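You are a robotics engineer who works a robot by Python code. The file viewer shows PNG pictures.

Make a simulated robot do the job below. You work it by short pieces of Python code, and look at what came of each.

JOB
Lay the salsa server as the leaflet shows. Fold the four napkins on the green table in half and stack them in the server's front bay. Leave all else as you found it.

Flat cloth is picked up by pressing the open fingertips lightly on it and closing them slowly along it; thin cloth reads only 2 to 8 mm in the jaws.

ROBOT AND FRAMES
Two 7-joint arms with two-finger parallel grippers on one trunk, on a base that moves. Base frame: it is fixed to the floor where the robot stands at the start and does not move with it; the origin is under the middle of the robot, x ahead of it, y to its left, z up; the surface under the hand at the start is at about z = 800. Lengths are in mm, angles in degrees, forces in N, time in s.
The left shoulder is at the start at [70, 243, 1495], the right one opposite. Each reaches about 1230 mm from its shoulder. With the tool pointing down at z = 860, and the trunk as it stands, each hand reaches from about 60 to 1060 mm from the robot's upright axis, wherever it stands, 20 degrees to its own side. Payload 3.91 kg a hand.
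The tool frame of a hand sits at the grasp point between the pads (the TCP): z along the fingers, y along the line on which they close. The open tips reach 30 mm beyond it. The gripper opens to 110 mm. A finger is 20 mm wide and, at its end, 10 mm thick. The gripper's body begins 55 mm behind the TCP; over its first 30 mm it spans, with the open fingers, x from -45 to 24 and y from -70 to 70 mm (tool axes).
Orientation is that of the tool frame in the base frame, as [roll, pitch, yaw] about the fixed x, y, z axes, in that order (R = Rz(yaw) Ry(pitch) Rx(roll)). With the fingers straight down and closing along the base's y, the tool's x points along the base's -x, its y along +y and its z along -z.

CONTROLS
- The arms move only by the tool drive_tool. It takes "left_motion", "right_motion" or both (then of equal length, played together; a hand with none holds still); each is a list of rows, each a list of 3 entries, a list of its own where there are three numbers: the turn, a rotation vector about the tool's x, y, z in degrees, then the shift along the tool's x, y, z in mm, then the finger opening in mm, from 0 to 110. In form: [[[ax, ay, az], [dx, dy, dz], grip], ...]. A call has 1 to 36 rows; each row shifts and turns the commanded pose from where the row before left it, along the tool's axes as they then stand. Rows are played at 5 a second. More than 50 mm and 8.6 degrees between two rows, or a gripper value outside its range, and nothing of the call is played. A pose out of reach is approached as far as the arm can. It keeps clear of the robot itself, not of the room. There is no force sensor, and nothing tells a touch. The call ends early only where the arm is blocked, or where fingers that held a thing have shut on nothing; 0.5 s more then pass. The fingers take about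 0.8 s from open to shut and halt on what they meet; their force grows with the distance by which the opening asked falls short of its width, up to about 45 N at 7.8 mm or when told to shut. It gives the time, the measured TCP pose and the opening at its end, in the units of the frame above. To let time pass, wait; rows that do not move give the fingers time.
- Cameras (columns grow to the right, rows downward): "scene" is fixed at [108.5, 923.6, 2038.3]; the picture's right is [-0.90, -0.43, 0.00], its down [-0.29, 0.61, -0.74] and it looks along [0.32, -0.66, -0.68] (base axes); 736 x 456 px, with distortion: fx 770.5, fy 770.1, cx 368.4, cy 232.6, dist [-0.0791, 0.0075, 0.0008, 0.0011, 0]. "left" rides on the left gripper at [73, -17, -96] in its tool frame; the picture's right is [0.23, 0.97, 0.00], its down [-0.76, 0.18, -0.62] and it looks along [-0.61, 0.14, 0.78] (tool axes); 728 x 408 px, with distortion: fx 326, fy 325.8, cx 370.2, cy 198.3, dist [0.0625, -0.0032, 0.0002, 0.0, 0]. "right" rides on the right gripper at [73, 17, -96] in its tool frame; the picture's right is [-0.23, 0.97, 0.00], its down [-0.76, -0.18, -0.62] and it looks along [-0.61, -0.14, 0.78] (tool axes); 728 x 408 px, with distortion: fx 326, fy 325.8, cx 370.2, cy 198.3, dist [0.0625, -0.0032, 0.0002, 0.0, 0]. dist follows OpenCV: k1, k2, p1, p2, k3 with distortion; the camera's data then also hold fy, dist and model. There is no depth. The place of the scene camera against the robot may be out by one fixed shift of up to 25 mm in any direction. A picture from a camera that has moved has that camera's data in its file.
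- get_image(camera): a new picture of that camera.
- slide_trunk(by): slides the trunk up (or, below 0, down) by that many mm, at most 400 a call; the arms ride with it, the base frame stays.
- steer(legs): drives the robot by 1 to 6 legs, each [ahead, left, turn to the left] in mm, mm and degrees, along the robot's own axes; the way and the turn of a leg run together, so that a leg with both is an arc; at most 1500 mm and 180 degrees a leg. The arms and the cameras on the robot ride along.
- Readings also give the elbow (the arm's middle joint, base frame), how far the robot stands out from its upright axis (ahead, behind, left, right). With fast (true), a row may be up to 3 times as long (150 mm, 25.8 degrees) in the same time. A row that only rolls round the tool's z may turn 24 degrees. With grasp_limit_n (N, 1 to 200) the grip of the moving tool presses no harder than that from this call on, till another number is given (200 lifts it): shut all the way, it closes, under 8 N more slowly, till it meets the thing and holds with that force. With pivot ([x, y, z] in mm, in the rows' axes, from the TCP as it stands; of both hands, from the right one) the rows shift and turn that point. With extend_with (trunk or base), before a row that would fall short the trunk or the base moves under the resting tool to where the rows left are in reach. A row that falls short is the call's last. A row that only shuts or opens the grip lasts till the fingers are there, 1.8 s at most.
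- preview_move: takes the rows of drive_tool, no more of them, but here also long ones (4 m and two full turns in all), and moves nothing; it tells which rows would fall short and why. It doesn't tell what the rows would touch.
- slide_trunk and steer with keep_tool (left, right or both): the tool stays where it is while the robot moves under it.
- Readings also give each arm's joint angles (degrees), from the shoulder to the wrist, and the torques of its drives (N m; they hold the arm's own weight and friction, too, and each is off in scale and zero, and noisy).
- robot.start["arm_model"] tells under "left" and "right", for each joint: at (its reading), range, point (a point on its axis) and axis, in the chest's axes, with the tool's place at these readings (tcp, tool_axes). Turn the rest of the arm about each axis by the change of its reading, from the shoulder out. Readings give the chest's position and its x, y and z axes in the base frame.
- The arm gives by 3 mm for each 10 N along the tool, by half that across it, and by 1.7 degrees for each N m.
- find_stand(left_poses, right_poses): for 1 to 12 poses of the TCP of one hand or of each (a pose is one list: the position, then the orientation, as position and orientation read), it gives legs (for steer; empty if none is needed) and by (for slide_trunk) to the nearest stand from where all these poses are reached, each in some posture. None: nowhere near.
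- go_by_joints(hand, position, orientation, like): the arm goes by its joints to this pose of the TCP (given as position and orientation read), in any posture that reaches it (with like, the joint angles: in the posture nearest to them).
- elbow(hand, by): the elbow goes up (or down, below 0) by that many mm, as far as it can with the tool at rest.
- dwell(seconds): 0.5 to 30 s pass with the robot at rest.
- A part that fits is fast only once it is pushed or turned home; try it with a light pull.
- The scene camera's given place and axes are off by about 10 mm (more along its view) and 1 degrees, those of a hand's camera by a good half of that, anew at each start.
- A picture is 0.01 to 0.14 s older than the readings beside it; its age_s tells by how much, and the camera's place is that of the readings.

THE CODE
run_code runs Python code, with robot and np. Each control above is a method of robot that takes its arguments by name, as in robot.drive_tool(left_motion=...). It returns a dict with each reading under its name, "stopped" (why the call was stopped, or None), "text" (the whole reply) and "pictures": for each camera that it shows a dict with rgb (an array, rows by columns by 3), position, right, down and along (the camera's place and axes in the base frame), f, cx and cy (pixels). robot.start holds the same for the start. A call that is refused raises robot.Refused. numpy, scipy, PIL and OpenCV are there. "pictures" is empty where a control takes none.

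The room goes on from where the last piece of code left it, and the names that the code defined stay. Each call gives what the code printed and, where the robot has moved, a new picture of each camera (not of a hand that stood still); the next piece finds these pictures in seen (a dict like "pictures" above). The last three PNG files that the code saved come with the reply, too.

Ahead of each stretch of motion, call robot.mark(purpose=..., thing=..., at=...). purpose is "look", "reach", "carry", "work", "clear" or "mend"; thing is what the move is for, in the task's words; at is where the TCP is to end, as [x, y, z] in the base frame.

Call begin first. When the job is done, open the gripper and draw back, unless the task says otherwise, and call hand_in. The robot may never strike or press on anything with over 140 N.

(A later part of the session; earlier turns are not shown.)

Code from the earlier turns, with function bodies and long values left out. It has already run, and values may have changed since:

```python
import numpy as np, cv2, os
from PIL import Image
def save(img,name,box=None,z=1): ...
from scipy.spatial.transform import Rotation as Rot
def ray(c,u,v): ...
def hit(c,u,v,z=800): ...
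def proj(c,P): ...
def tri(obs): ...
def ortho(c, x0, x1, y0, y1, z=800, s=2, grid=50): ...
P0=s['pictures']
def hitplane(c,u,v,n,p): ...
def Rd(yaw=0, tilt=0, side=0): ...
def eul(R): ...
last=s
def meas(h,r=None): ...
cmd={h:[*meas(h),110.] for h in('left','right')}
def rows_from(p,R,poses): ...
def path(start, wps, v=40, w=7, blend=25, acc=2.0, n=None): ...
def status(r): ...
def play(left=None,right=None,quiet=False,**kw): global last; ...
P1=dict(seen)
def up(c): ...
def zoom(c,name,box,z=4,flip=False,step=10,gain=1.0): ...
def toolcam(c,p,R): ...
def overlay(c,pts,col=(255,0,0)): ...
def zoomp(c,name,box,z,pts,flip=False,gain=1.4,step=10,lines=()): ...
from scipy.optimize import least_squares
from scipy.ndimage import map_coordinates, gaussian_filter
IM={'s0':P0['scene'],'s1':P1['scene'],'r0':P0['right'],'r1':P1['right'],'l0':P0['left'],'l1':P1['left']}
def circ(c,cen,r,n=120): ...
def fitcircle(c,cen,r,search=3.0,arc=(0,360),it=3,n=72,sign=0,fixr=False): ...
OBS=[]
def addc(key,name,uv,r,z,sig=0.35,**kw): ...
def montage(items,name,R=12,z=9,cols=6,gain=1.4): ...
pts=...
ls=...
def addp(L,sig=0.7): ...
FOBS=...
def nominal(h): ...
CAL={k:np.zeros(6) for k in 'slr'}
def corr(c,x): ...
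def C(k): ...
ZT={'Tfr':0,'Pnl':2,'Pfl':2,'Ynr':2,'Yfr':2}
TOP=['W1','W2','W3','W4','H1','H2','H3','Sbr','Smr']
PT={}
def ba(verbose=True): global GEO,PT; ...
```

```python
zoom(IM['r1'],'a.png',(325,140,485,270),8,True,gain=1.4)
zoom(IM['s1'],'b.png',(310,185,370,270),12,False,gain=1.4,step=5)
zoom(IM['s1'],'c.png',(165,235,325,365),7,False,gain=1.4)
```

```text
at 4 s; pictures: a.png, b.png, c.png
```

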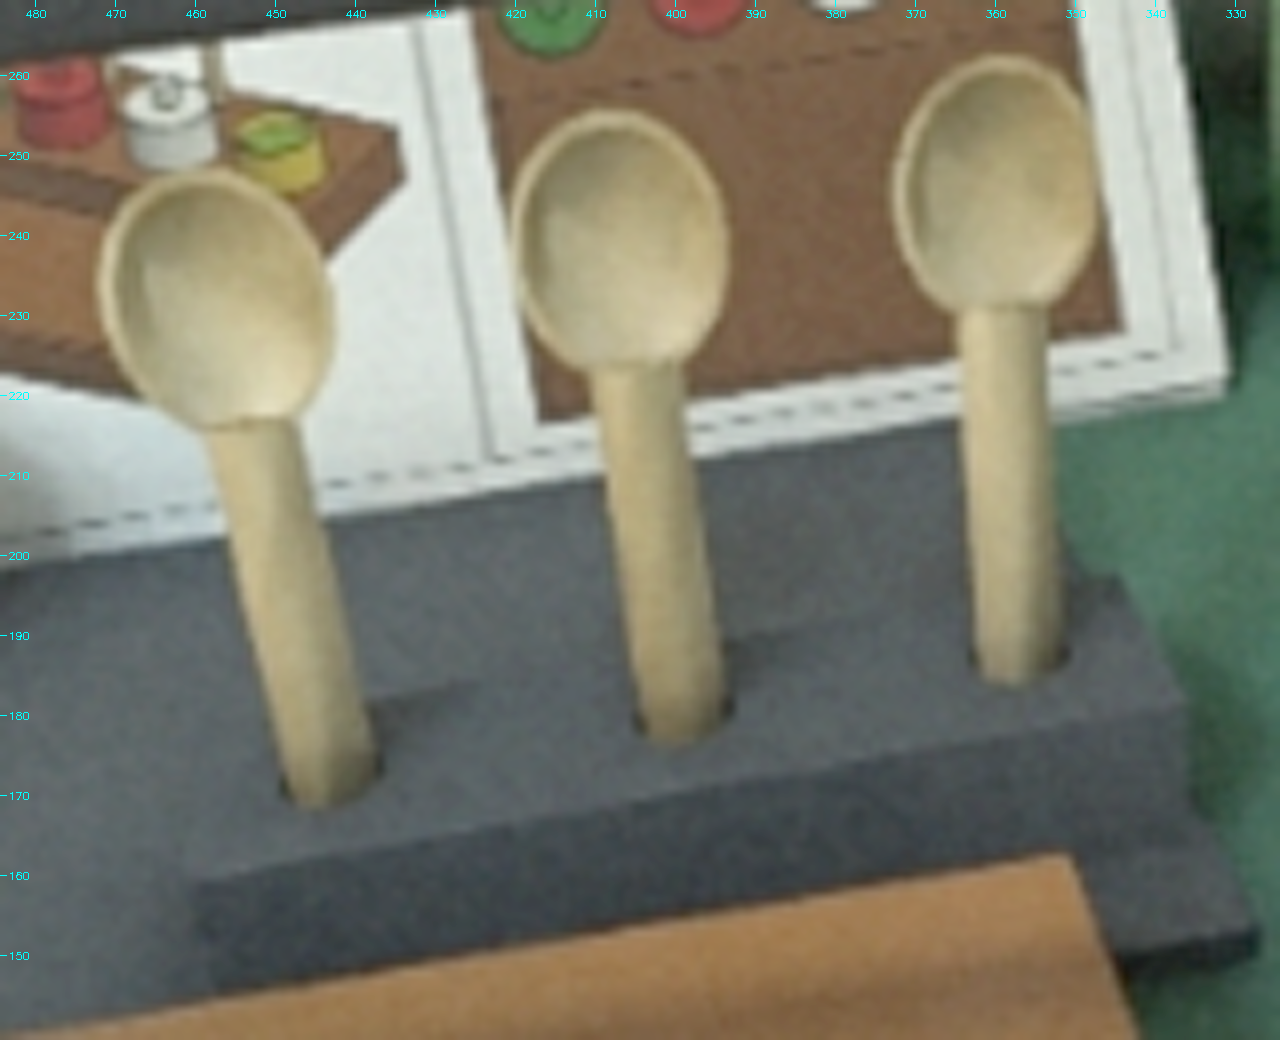

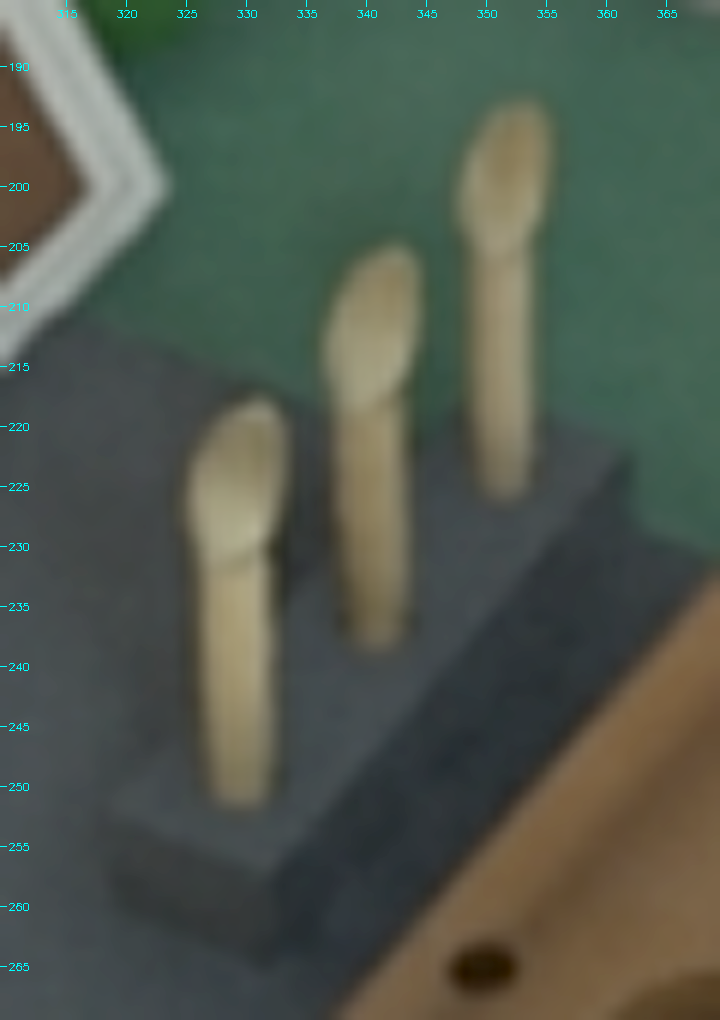

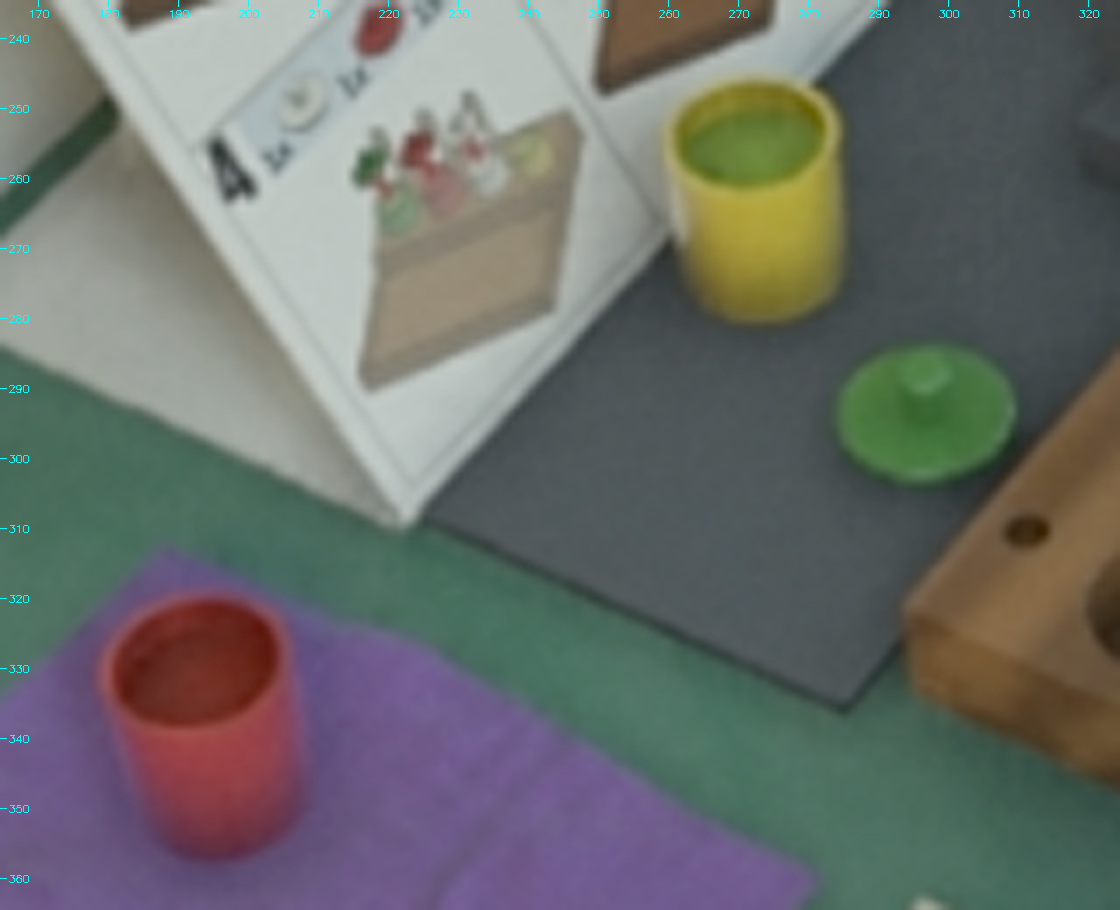

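```python
r1,s1=C('r1'),C('s1')
for nm,a,b in [('base1',(443,172.5),(329.3,250)),('base2',(399,180),(340.7,236.8)),('base3',(357,187.2),(351.6,224.5)),('neck1',(452.3,219),(329,230)),('neck2',(404.7,226),(340.3,217)),('neck3',(359,232.5),(351.3,205)),('top1',(459,248),(331,218)),('top2',(407.5,255.5),(342.3,205.2)),('top3',(359,262.3),(353,193)),('blockFL',(459.5,159),(331.5,257)),('blockFR',(336.3,181.3),(362,222))]:
    print(nm,*tri([(r1,*a),(s1,*b)]))
p=tri([(r1,399,180),(s1,340.7,236.8)])[0]
for a,b in [((405,185),(393.7,185)),((410.3,220),(398.7,220)),((420.5,238),(393.3,238)),((405.5,180),(392.5,180.5))]:
    A=hitplane(r1,*a,[1,-.08,0],p);B=hitplane(r1,*b,[1,-.08,0],p);print(A,B,np.linalg.norm(A-B))
print('yellow rim',tri([(r1,536,219),(s1,272.3,253.8)]))
print('red rim',tri([(C('l0'),314,203),(s1,192.5,329.3)]))
print('green rim',tri([(r1,308.3,271),(s1,317.3,165.5)]))
print('glid',hit(s1,296.8,293,812),'wlid',hit(s1,114.5,345,809))
print('leaflet',hit(s1,222.3,309,803),hit(s1,323.7,200.3,803),hit(s1,157,281,802))
for z in(1020,1040,1060):print(z,hit(s1,266.5,97.5,z),hit(s1,147.5,196.5,z))
print('wall',hit(s1,329,171.5),hit(s1,522,240),hit(r1,291,254),hit(r1,100,100),hit(s1,0,419),hit(s1,160,270))
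print('server',hit(s1,293.8,321.5,840),hit(s1,344,345,840),hit(s1,418,381,822),hit(s1,418,389,800),hit(s1,483.5,281,822),hit(C('r0'),406.8,97,822),hit(C('r0'),420,114,822))
```

```text
base1 [ 736.4 -181.4  831.6] [0.7, 0.7]
base2 [ 732.7 -231.6  832.1] [0.4, 0.4]
base3 [ 729.  -281.1  832.3] [0.5, 0.5]
neck1 [ 735.9 -183.2  892. ] [0.2, 0.2]
neck2 [ 732.9 -232.8  892.1] [0.2, 0.2]
neck3 [ 729.6 -282.2  891.5] [0.1, 0.1]
top1 [ 730.2 -184.4  927.7] [1.0, 1.0]
top2 [ 727.7 -234.1  927.7] [0.9, 0.9]
top3 [ 725.5 -283.4  927.4] [1.0, 1.0]
blockFL [ 720.6 -162.8  830.8] [0.4, 0.4]
blockFR [ 710.8 -300.2  831.6] [0.1, 0.1]
[ 733.1 -225.9  840.7] [ 732.1 -238.5  838.2] 12.949671374064183
[ 733.1 -225.9  886. ] [ 732.2 -238.1  884. ] 12.356376187952069
[ 733.7 -218.5  908.2] [ 731.5 -246.1  903.9] 27.960775379216013
[ 733.2 -224.4  834. ] [ 732.1 -239.2  831.7] 15.004279361529424
yellow rim (array([825.8, -82.2, 867.1]), [0.0, 0.0])
red rim (array([862.6, 172.1, 858.4]), [1.1, 1.1])
green rim (array([ 894. , -415.7,  858.9]), [0.5, 0.5])
glid [746.4 -46.  812. ] wlid [1017.2  248.3  809. ]
leaflet [873.7  59.8 803. ] [ 847.7 -360.1  803. ] [1055.2   53.8  802. ]
1020 [1033.3 -422.5 1020. ] [1061.1   14.3 1020. ]
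1040 [1015.5 -396.5 1040. ] [1042.8   31.9 1040. ]
1060 [ 997.6 -370.5 1060. ] [1024.4   49.5 1060. ]
wall [ 892.6 -473.2  800. ] [ 353.1 -441.9  800. ] [ 942.9 -474.   800. ] [ 565.8 -465.3  800. ] [1107.7  491.6  800. ] [1072.    20.8  800. ]
server [697.7  48.9 840. ] [575.6  58.7 840. ] [410.5  62.9 822. ] [408.2  65.4 800. ] [ 385.9 -251.5  822. ] [ 380.3 -248.1  822. ] [ 395.3 -240.4  822. ]
at 4 s; pictures: none, as the robot has not moved
```

```python
YAW=-4.5
RS=Rd(YAW,40);dS=RS[:,2]
G1=np.array([736,-182.3,866.]);T1=G1-15*dS
robot.mark(purpose='reach',thing='first spoon',at=list(map(float,T1)))
r=play(right=path(cmd['right'],[(T1-100*dS+[-10,0,0],RS,45),(T1-55*dS,RS,36,25)],v=35))
def grab(h,key=None):
    k=h[0];n=1+max(int(x[1:]) for x in IM if x[0]==k);key=f'{k}{n}'
    IM[key]=robot.get_image(camera={'r':'right','l':'left','s':'scene'}[k])['pictures'][{'r':'right','l':'left','s':'scene'}[k]]
    POSE[key]=(meas('left' if k=='l' else 'right'),last[('left' if k=='l' else 'right')+'_finger_gap'])
    print('picture',key);return key
POSE={}
k=grab('right')
zoom(IM[k],'a.png',(130,0,630,310),2,True,gain=1.3,step=20)
```

```text
t 5.7 stopped None
left [ 438.4  458.5 1051.7] err [-1.6 -1.5  1.7] rot 0.2 gap 109.9 elbow [108.0, 781.0, 1444.0] j [13.4, 86.7, -46.8, 132.6, 63.2, -68.4, 37.6]
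right [ 689.3 -179.9  920.2] err [-1.8 -1.1  0.6] rot 0.2 gap 37.0 elbow [80.0, -240.0, 953.0] j [-2.9, 0.3, -7.8, 110.5, -8.5, -68.2, 12.4]
out [720.0, 270.0, 870.0, 310.0] trunk [-940.0, 0.0] base [0.4, 1.0, 0.0]
picture r2
at 6 s; pictures: scene, right, a.png
```

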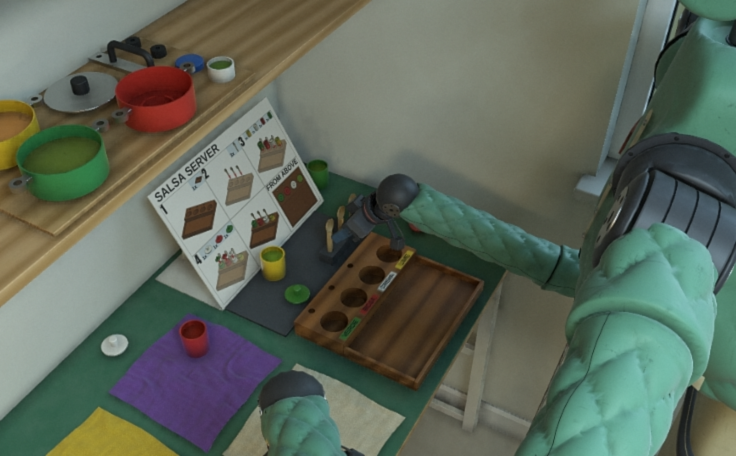

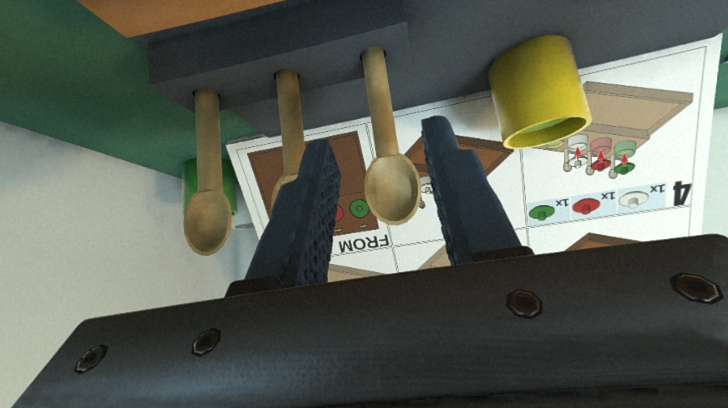

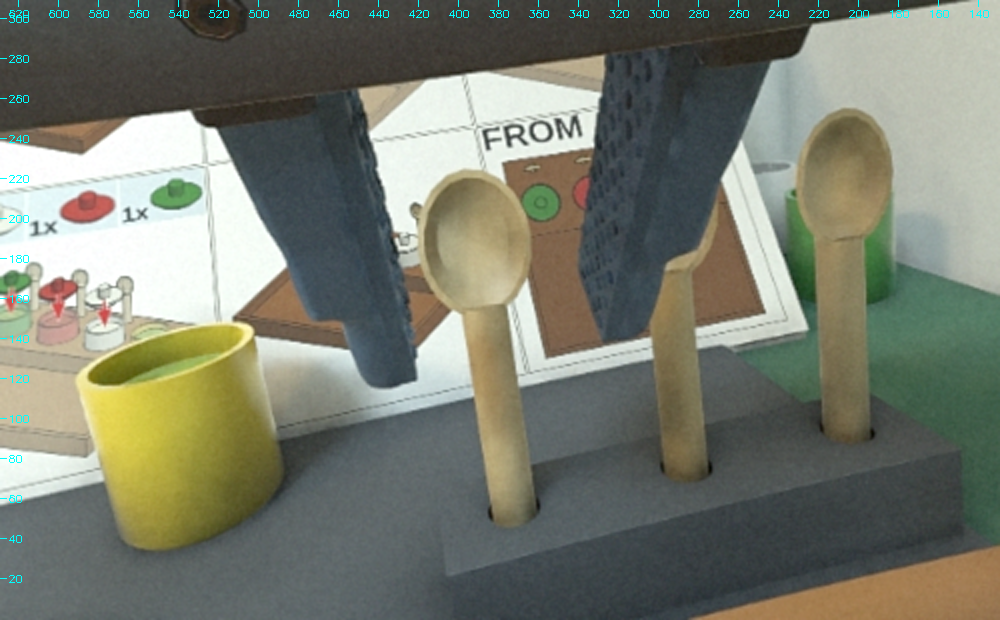

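```python
pts=[('r2','blockFL',406.5,22),('r1','blockFL',459.5,159),('r2','blockFR',148.5,83.5),('r1','blockFR',336.3,181.3),('r2','Sbr',124,37),('r2','Lbr',226,144),('r2','Lbl',722,34),('s1','Lbl',222.3,309),
('r2','B1',372.5,54),('r2','B2',286.5,76),('r2','B3',205.5,93.5),('r1','B1',443,172.5),('r1','B2',399,180),('r1','B3',357,187.2),
('r2','T1',394,224),('r2','T3',203.5,255),('r1','T1',459,248),('r1','T3',359,262.3),('r2','F1',326.5,138.5),('r2','F2',340,175),('r2','F3',422,119),('r2','Mbr',268,136),('r2','FAbr',247.5,152),('r1','FAbr',343.7,228),('r2','FAbl',357.5,130.5),('r1','FAbl',417,216.5)]
montage(pts,'a.png',R=15,z=7)
zoom(IM['r2'],'b.png',(160,130,290,290),6,True,gain=1.0)
```

```text
at 6 s; pictures: a.png, b.png
```

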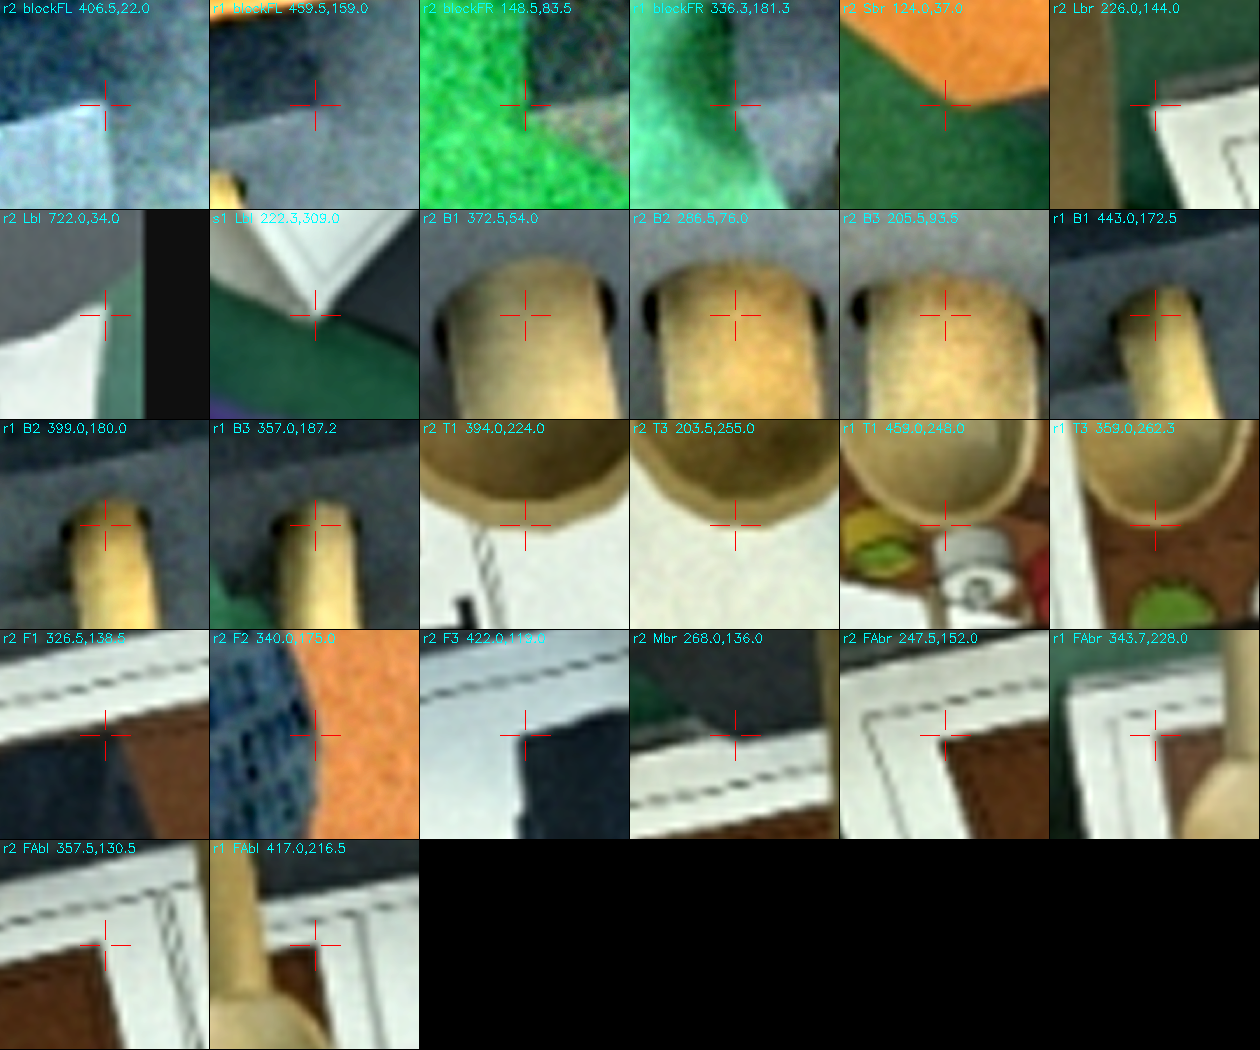

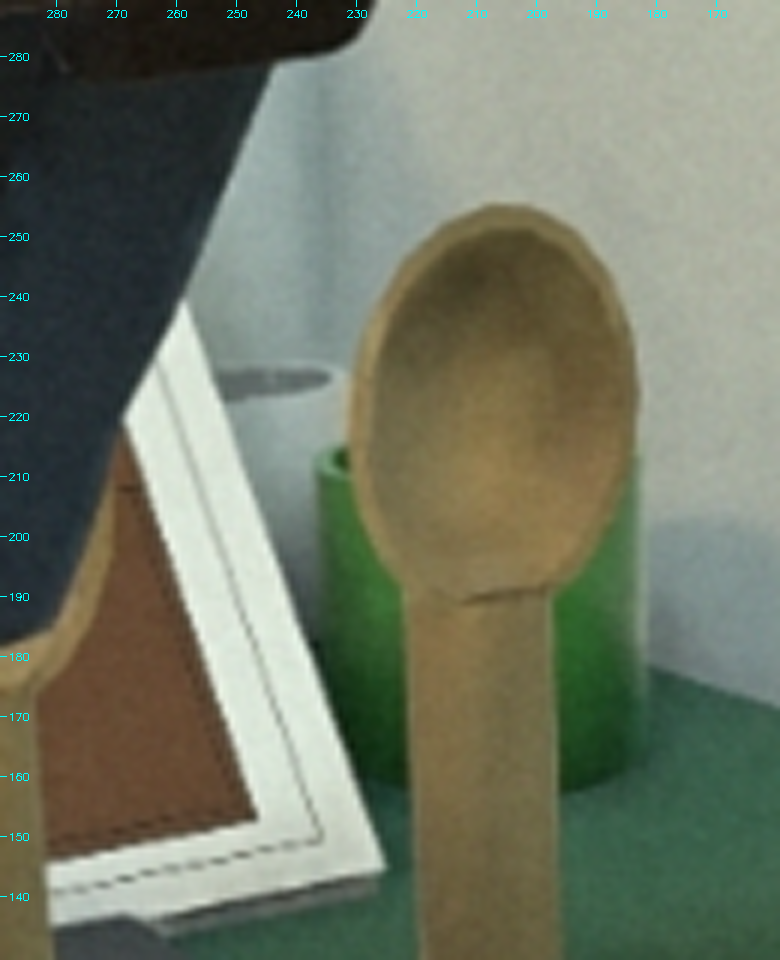

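```python
addp([('r2','blockFL',406.5,21.3),('r1','blockFL',459.8,159.3),('s1','blockFL',331.5,257),('r2','blockFR',148.5,85),('r1','blockFR',336.3,181.3),('s1','blockFR',362,222),('r2','Sbr',126,38.3),('r2','Lbr',224.8,144.3),('r1','Lbr',330.8,222),('r2','Lbl',722.2,32.3),('s1','Lbl',222.3,308.7),
('r2','B1',372.3,54),('r2','B2',286.4,75),('r2','B3',206,93.8),('r1','B1',442.8,172.2),('r1','B2',398.8,180.2),('r1','B3',356.8,187.2),('r2','FAbr',246.5,152.8),('r1','FAbr',343.7,228.3),('r2','FAbl',357,130.3),('r1','FAbl',417.2,216.7)],0.5)
addp([('s1','B1',329.3,250),('s1','B2',340.7,236.8),('s1','B3',351.6,224.5)],1.0)
FOBS+=[('r',(10,-1),37,328.3,138.5),('r',(10,1),37,420.7,119.3)]
ba()
r1,r2,s1=C('r1'),C('r2'),C('s1')
print('white right edge',tri([(r1,308,282),(r2,231.3,226)]), hit(r2,249,225.5,860), hit(r2,231.3,226,860))
print('green',tri([(r1,308.3,271),(s1,317.3,165.5),(r2,209.3,213)]))
zoom(IM['r2'],'a.png',(340,30,440,240),5,True,gain=1.3)
```

```text
s [ -0.56  -9.75 -20.49  -0.02   0.06  -0.29] +- [7.52 8.06 5.24 0.26 0.25 0.15]
l [-0.78 -1.89 -6.89 -0.19  0.56 -0.22] +- [1.15 0.87 0.91 0.26 0.37 0.17]
r [-3.47  1.43  5.69  0.12  0.04 -0.6 ] +- [0.47 0.74 0.87 0.21 0.17 0.11]
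zt,zs,f,server [800.6  841.25  -0.41   0.65  -0.14 623.28  11.08  -4.51  78.04  56.09] [1.53 1.02 0.13 0.27 0.66 1.08 0.87 0.17 0.3  0.41]
B1 [ 734.5 -181.8  833.5] [2.7 0.6 2. ]
B2 [ 732.1 -231.5  833.2] [2.1 1.  1.6]
B3 [ 729.1 -281.2  833.3] [1.8 1.2 1.4]
FAbl [ 860.2 -225.8  816.4] [5.6 1.4 2.9]
FAbr [ 854.2 -340.   816. ] [3.5 2.1 2.1]
H1 [679.2   6.7 841.3] [1.2 0.9 1. ]
H2 [673.1 -71.1 841.2] [1.1 0.7 1. ]
H3 [ 666.9 -148.9  841.3] [1.2 0.5 1. ]
Lbl [872.   60.9 805.3] [1.7 1.4 1.3]
Lbr [ 846.4 -358.1  805.5] [2.6 1.8 1.8]
Pfl [956.4 348.1 805.2] [2.2 2.  2.1]
Pnl [703.4 370.2 801.1] [1.2 1.8 1.4]
RL [ 594.4 -379.2  811.6] [2.5 2.2 3. ]
Sbr [ 674.  -271.2  841.3] [1.2 0.9 1. ]
Sfr [ 379.9 -248.   825.2] [1.9 0.8 4.2]
Smr [ 553.8 -261.2  841.2] [1.  0.8 1. ]
Tfr [ 352.5 -441.6  800.6] [1.2 1.9 2.1]
W1 [623.3  11.1 841.2] [1.1 0.9 1. ]
W2 [617.1 -66.7 841.2] [1.  0.7 1. ]
W3 [ 611.  -144.5  841.2] [1.  0.5 1. ]
W4 [ 604.9 -222.3  841.3] [1.  0.5 1. ]
Yfr [952.9 379.5 801.8] [2.1 2.1 1.9]
Ynr [700.4 401.1 802.9] [1.3 2.  1.5]
blockFL [ 719.9 -161.2  832.3] [1.7 0.5 1.4]
blockFR [ 709.8 -299.6  833.8] [1.5 1.2 1.3]
big [(('s1', 'Sfr'), array([2.9, 2. ]))]
white right edge (array([ 959.2, -441.7,  859.5]), [5.2, 5.2]) [ 996.9 -436.7  860. ] [ 978.  -451.5  860. ]
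green (array([ 894. , -416.1,  859.5]), [1.0, 0.5, 1.1])
at 6 s; pictures: a.png
```

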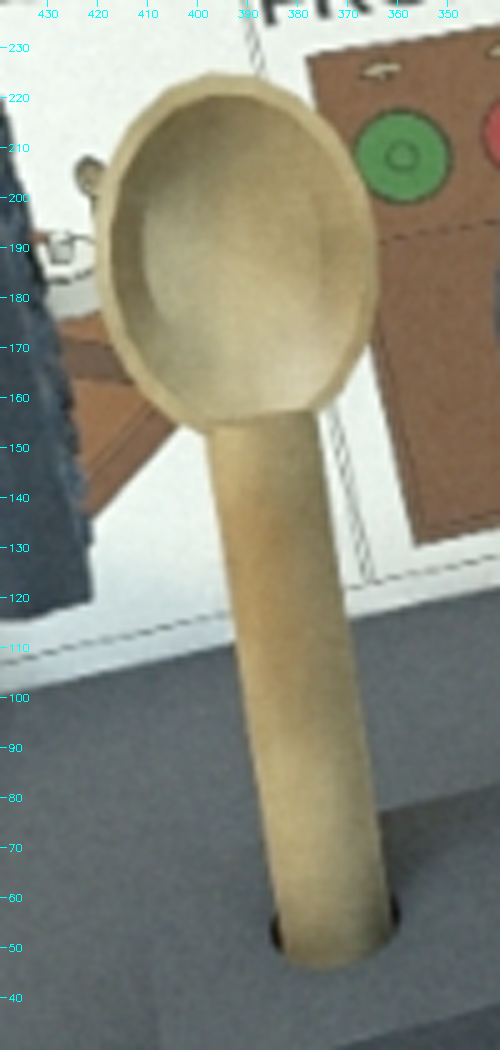

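```python
def sync(h):
    p,R=meas(h);cmd[h][0]=p
    if np.degrees(Rot.from_matrix(cmd[h][1].T@R).magnitude())>0.4: cmd[h][1]=R
def go(h,wps,quiet=False,dosync=True,lim=None,**kw):
    if dosync: sync(h)
    k={'grasp_limit_n':lim} if lim else {}
    return play(**{h:path(cmd[h],wps,**kw)},quiet=quiet,**k)
def grip(h,g,lim=None,quiet=False):
    k={'grasp_limit_n':lim} if lim else {}
    return play(**{h:[(cmd[h][0],cmd[h][1],g)]},quiet=quiet,**k)
def mark(p,t,at): robot.mark(purpose=p,thing=t,at=[float(round(x,1)) for x in at])
G1=np.array([735.5,-181.9,867.]);T1=G1-15*dS
mark('reach','first spoon',T1)
go('right',[(T1,RS,34)],v=22)
grip('right',0,30)
pg1,Rg1=meas('right')
k=grab('right')
zoom(IM[k],'a.png',(230,0,530,300),3,True,gain=1.3,step=20)
```

```text
t 7.0 stopped None
left [ 438.5  458.4 1051.7] err [-1.5 -1.6  1.7] rot 0.2 gap 109.9 elbow [108.0, 781.0, 1444.0] j [13.4, 86.7, -46.8, 132.7, 63.1, -68.3, 37.7]
right [ 726.4 -181.4  879.1] err [ 0.5 -0.3  0.6] rot 0.3 gap 33.8 elbow [109.0, -240.0, 954.0] j [0.2, 0.2, -7.4, 102.5, -8.3, -63.3, 12.9]
out [760.0, 270.0, 870.0, 310.0] trunk [-940.0, 0.0] base [0.4, 1.0, 0.0]
t 8.4 stopped None
left [ 438.5  458.5 1051.7] err [-1.5 -1.5  1.7] rot 0.2 gap 109.9 elbow [108.0, 781.0, 1444.0] j [13.4, 86.7, -46.8, 132.6, 63.2, -68.4, 37.7]
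right [ 726.3 -181.4  878.3] err [ 0.4 -0.3 -0.2] rot 0.3 gap 10.8 elbow [109.0, -240.0, 954.0] j [0.2, 0.2, -7.4, 102.5, -8.0, -63.3, 12.9]
out [750.0, 270.0, 870.0, 310.0] trunk [-940.0, 0.0] base [0.4, 1.0, 0.0]
picture r3
at 8 s; pictures: scene, right, a.png
```

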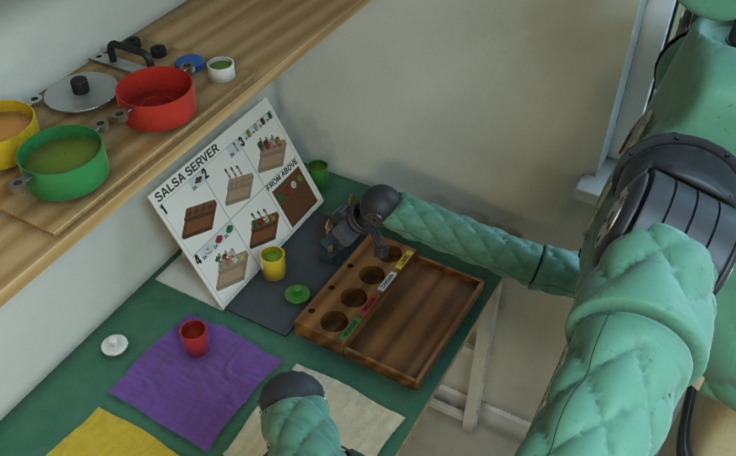

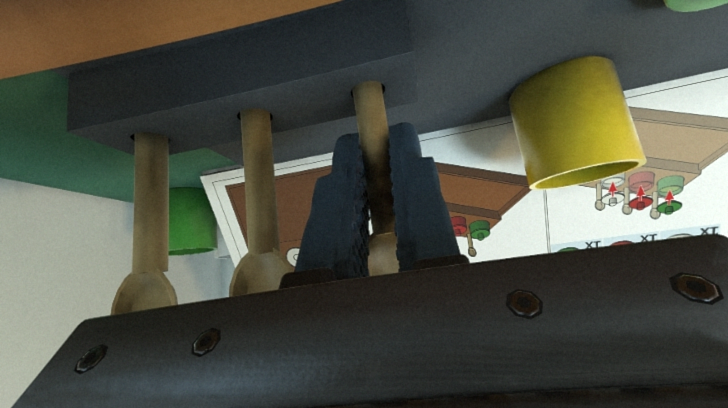

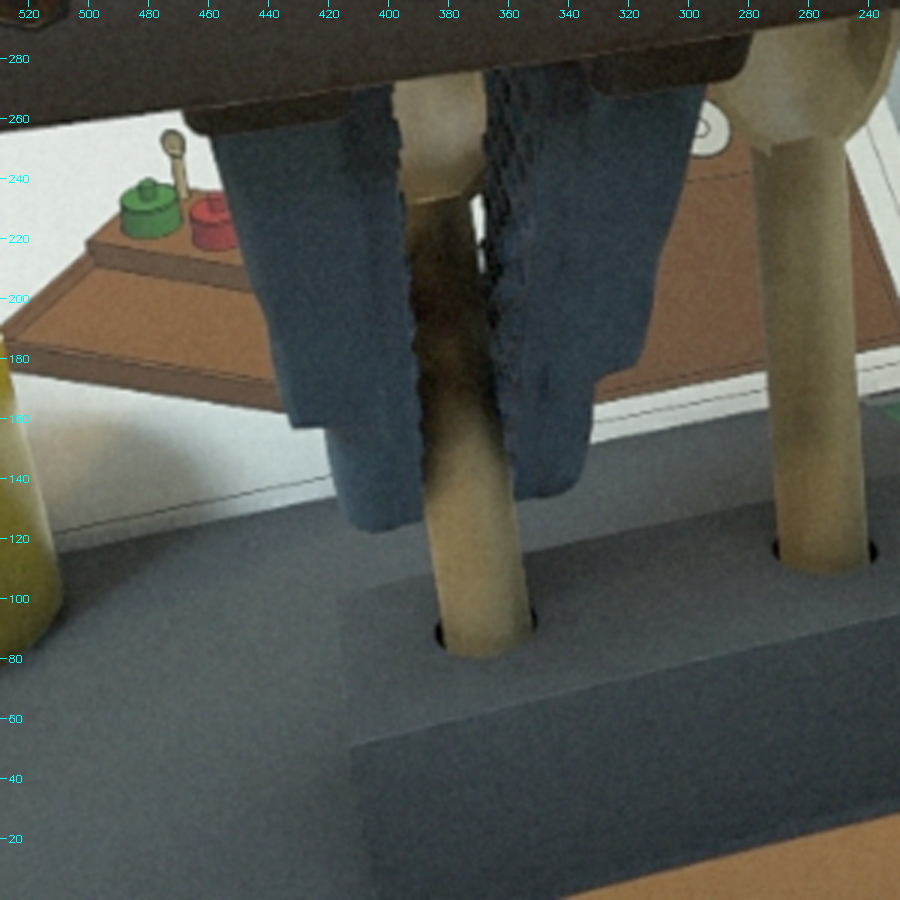

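```python
montage([('r3','B1',367.7,90),('r3','B2',254.5,115.7),('r3','B3',149,139),('r3','blockFL',412.5,51),('r3','blockFR',67,131),('r3','Lbr',200,175),('r3','FAbr',224.5,186)],'b.png',R=24,z=6,cols=4)
B1=np.array([735.3,-181.8,833.]);H1=PT['H1']
hov=pg1+np.r_[(H1-B1)[:2],48]
mark('carry','first spoon',hov-[0,0,45])
go('right',[(pg1+[0,0,58],None,None,18),(hov+[0,0,10],None,None,35),(hov,None,None,12)],blend=12)
k=grab('right')
zoom(IM[k],'a.png',(280,0,460,150),6,True,gain=1.3,step=10)
```

```text
t 11.2 stopped None
left [ 438.5  458.3 1051.8] err [-1.5 -1.7  1.8] rot 0.2 gap 109.9 elbow [109.0, 781.0, 1443.0] j [13.5, 86.6, -46.8, 132.7, 63.1, -68.6, 37.8]
right [669.7   7.7 926.5] err [-0.5  0.6  0.2] rot 0.2 gap 10.8 elbow [96.0, -179.0, 957.0] j [-0.9, -5.2, -24.3, 106.7, -23.0, -71.8, 27.1]
out [700.0, 270.0, 870.0, 310.0] trunk [-940.0, 0.0] base [0.4, 1.0, 0.0]
picture r4
at 11 s; pictures: scene, right, b.png, a.png
```

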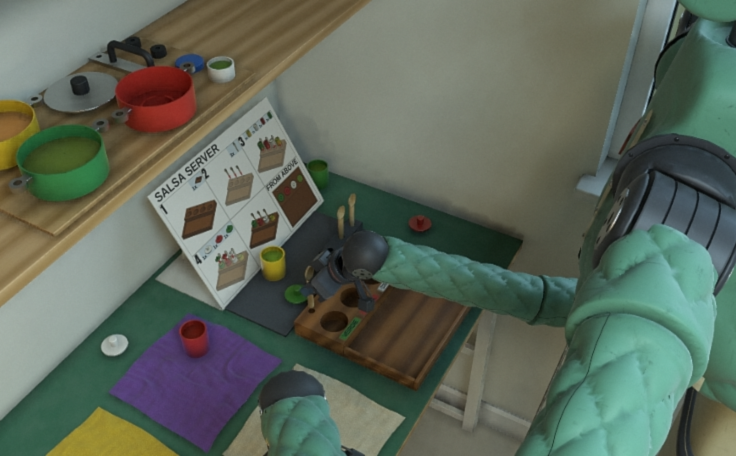

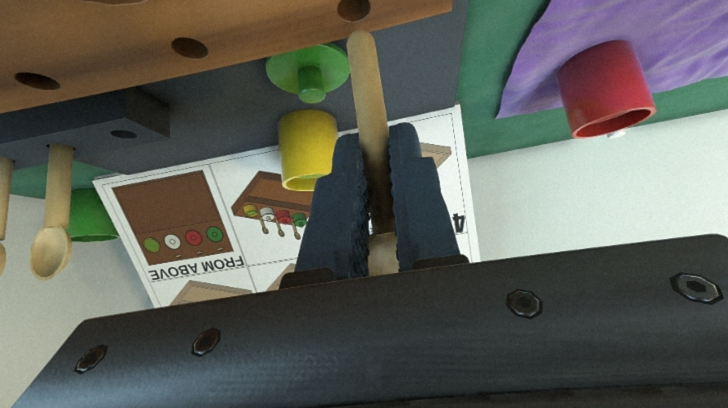

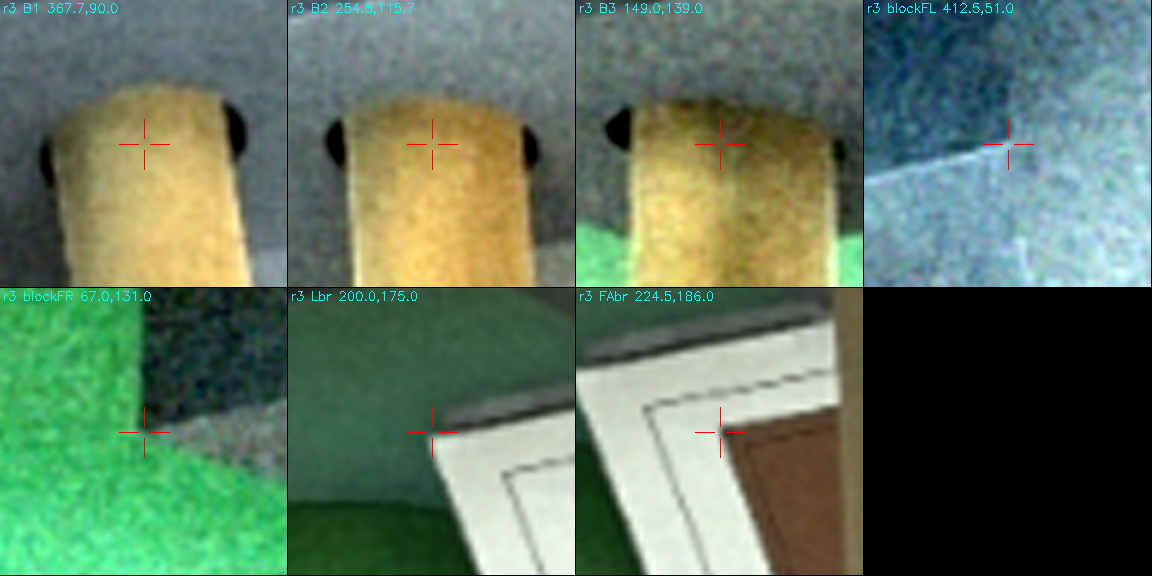

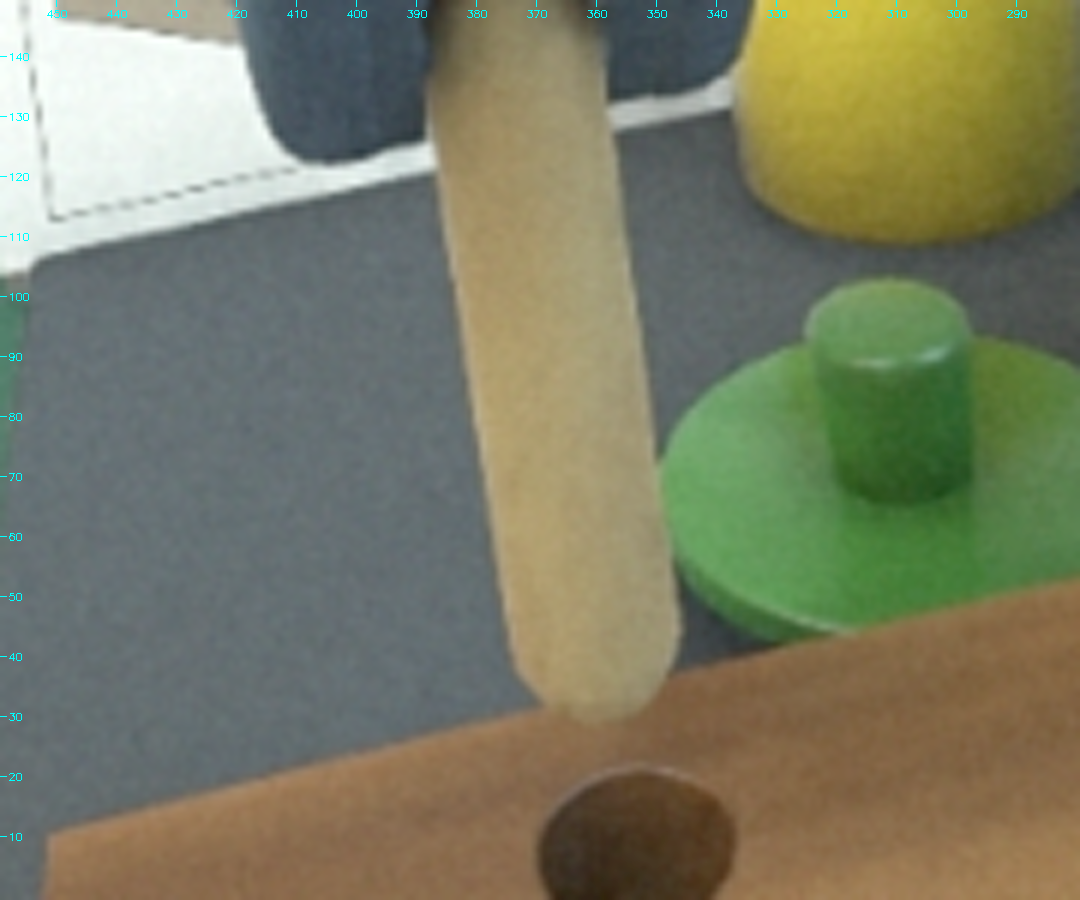

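```python
addp([('r3','B1',367.5,90.3),('r3','B2',254.5,115.8),('r3','B3',150,138.5),('r3','blockFL',412.5,51),('r3','blockFR',66.8,131),('r3','Lbr',199.5,175.5),('r3','FAbr',224.5,185.7),('r4','Sbl',451.5,10),('s1','Sbl',293.8,321.5)],0.5)
if 'Sbl' not in TOP: TOP.append('Sbl')
ls=[addc('r4',n,uv,7.1,841,sign=1,search=4) for n,uv in[('H1',(353,8)),('H2',(189,47)),('H3',(37,81))]]+[addc('r4','B1',(123,134),7,833,sign=1,search=4)]
zoomp(IM['r4'],'a.png',(0,0,400,160),3,[],lines=ls,step=20)
montage([('r4','Lbr',92.5,179.5),('r4','FAbr',112.5,187),('r4','FAbl',203.5,169),('r4','Lbl',460,103),('r4','blockFL',128,121)],'b.png',R=15,z=7,cols=5)
ba(False)
for n in('H1','H2','H3','B1','B2','B3'):print(n,PT[n])
r4=C('r4');p4,R4=POSE['r4'][0];pB=PT['B1']+p4-pg1
print('spoon axis pt',pB,proj(r4,pB))
ex=np.array([np.cos(np.radians(YAW)),np.sin(np.radians(YAW)),0]);ey=np.array([-ex[1],ex[0],0])
for uv in[(360,43),(368.2,100),(372.8,130)]: print(hitplane(r4,*uv,ex,pB))
print('hole',hit(r4,*[o for o in OBS if o[:2]==('r4','H1')][0][2:4],GEO[1]))
```

```text
r4 H1 [676.1  11.5 841. ] 7.28 [353.5   7.7] 0.09
r4 H2 [669.1 -66.  841. ] 7.11 [189.8  48.2] 0.08
r4 H3 [ 662.1 -142.4  841. ] 7.03 [37.7 81.1] 0.1
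r4 B1 [ 730.  -175.4  833. ] 6.84 [123.6 133.9] 0.15
s [  0.22 -10.87 -20.93  -0.05   0.03  -0.26] +- [6.88 7.4  4.84 0.24 0.23 0.15]
l [-0.71 -1.96 -7.02 -0.24  0.53 -0.21] +- [1.04 0.86 0.89 0.25 0.33 0.16]
r [-3.11  1.52  5.57  0.14 -0.09 -0.62] +- [0.32 0.67 0.84 0.17 0.11 0.09]
zt,zs,f,server [800.77 841.08  -0.41   0.67  -0.22 623.45  10.71  -4.51  77.97  56.15] [1.48 0.74 0.13 0.27 0.65 0.95 0.43 0.14 0.18 0.34]
big [(('s1', 'Sfr'), array([2.9, 2. ]))]
H1 [679.4   6.3 841.1]
H2 [673.3 -71.4 841.1]
H3 [ 667.2 -149.2  841.1]
B1 [ 735.2 -182.   833.2]
B2 [ 732.  -231.8  833.3]
B3 [ 728.6 -281.2  833.8]
spoon axis pt [678.6   7.1 881.4] [[367.5  90.7]]
[678.5   6.9 859.3]
[678.5   6.8 885.4]
[678.5   6.9 898.6]
hole [679.7   6.2 841.1]
at 11 s; pictures: a.png, b.png
```

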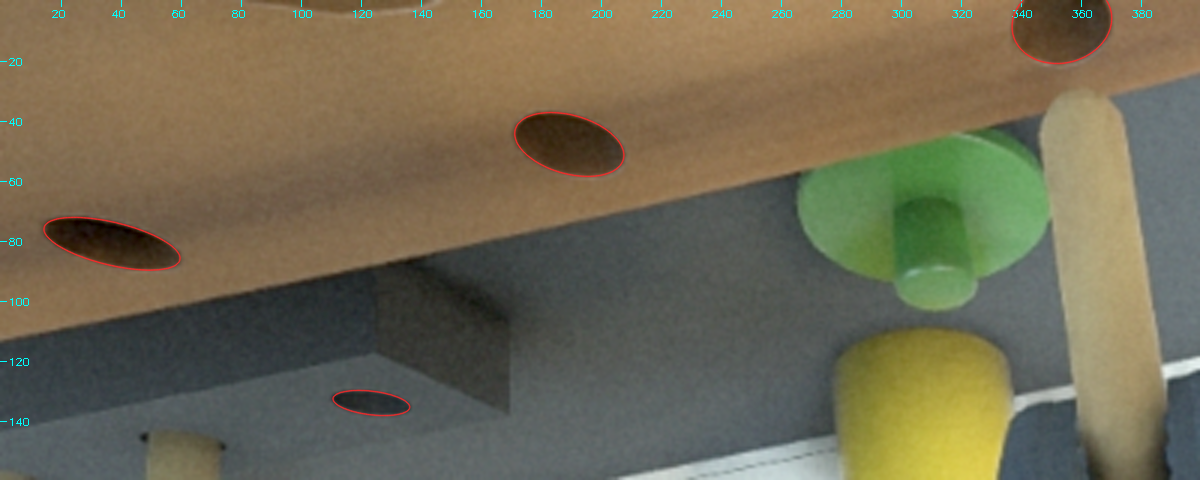

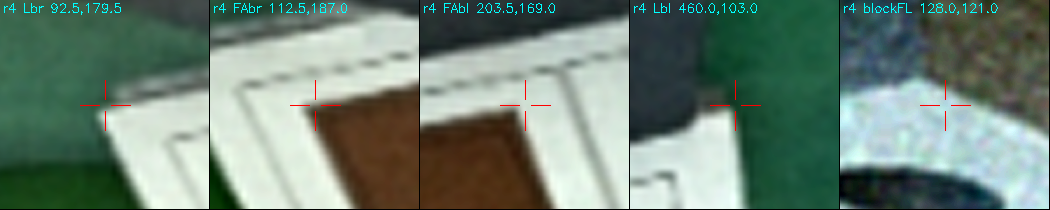

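```python
p=meas('right')[0];q=p+[1.0,-0.7,0]
mark('carry','first spoon',q-[0,0,42])
go('right',[(q-[0,0,8],None,None,8),(q-[0,0,42],None,None,10)],blend=3)
k=grab('right')
zoom(IM[k],'a.png',(280,30,460,180),5,True,gain=1.3,step=10)
print(last['right_joint torques'])
```

```text
t 12.9 stopped None
left [ 438.5  458.5 1051.7] err [-1.5 -1.5  1.7] rot 0.2 gap 109.9 elbow [109.0, 781.0, 1443.0] j [13.5, 86.6, -46.8, 132.7, 63.1, -68.6, 37.7]
right [670.4   6.8 884.8] err [-0.3 -0.2  0.3] rot 0.2 gap 10.8 elbow [89.0, -183.0, 956.0] j [-1.6, -4.7, -23.9, 102.7, -23.4, -67.3, 28.8]
out [700.0, 270.0, 870.0, 310.0] trunk [-940.0, 0.0] base [0.4, 1.0, 0.0]
picture r5
[11.79, -12.68, -1.79, 25.95, -0.52, 0.8, 0.06]
at 13 s; pictures: scene, right, a.png
```

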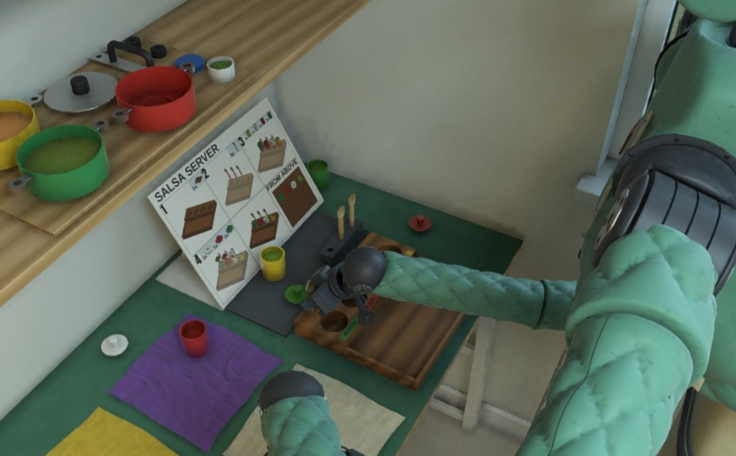

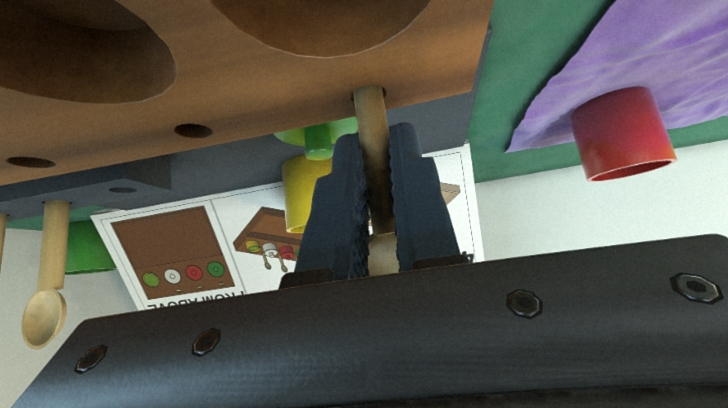

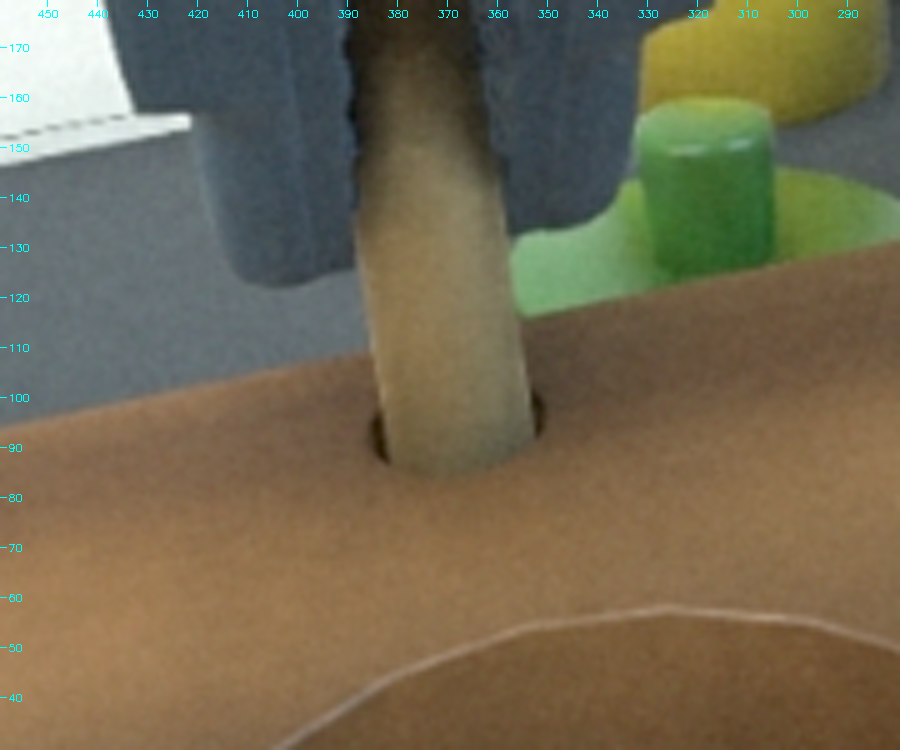

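```python
p=meas('right')[0]
mark('clear','first spoon',p-60*dS)
grip('right',34,quiet=True)
k=grab('right');kk=k
G2=np.array([732.2,-232.1,867.]);T2=G2-15*dS
mark('reach','second spoon',T2)
go('right',[(p-62*dS,RS,34,28),(T2-60*dS+[-6,0,0],RS,34,40),(T2,RS,34,18)],blend=20)
k=grab('right')
zoom(IM[k],'a.png',(230,0,530,300),3,True,gain=1.3,step=20)
zoom(IM[kk],'b.png',(230,0,530,300),3,True,gain=1.3,step=20)
print(hitplane(C(kk),380,233,ex,PT['H1']))
```

```text
picture r6
t 17.0 stopped None
left [ 438.   459.  1051.5] err [-2.  -1.   1.5] rot 0.2 gap 109.9 elbow [108.0, 781.0, 1445.0] j [13.4, 86.8, -46.9, 132.6, 63.2, -68.2, 37.5]
right [ 722.4 -230.5  879.1] err [-0.2  0.8  0.6] rot 0.3 gap 33.8 elbow [111.0, -329.0, 962.0] j [0.5, 9.9, -10.7, 103.3, -2.1, -63.5, 18.9]
out [750.0, 270.0, 870.0, 400.0] trunk [-940.0, 0.0] base [0.5, 0.9, 0.0]
picture r7
[679.1   2.7 897.7]
at 17 s; pictures: scene, right, a.png, b.png
```

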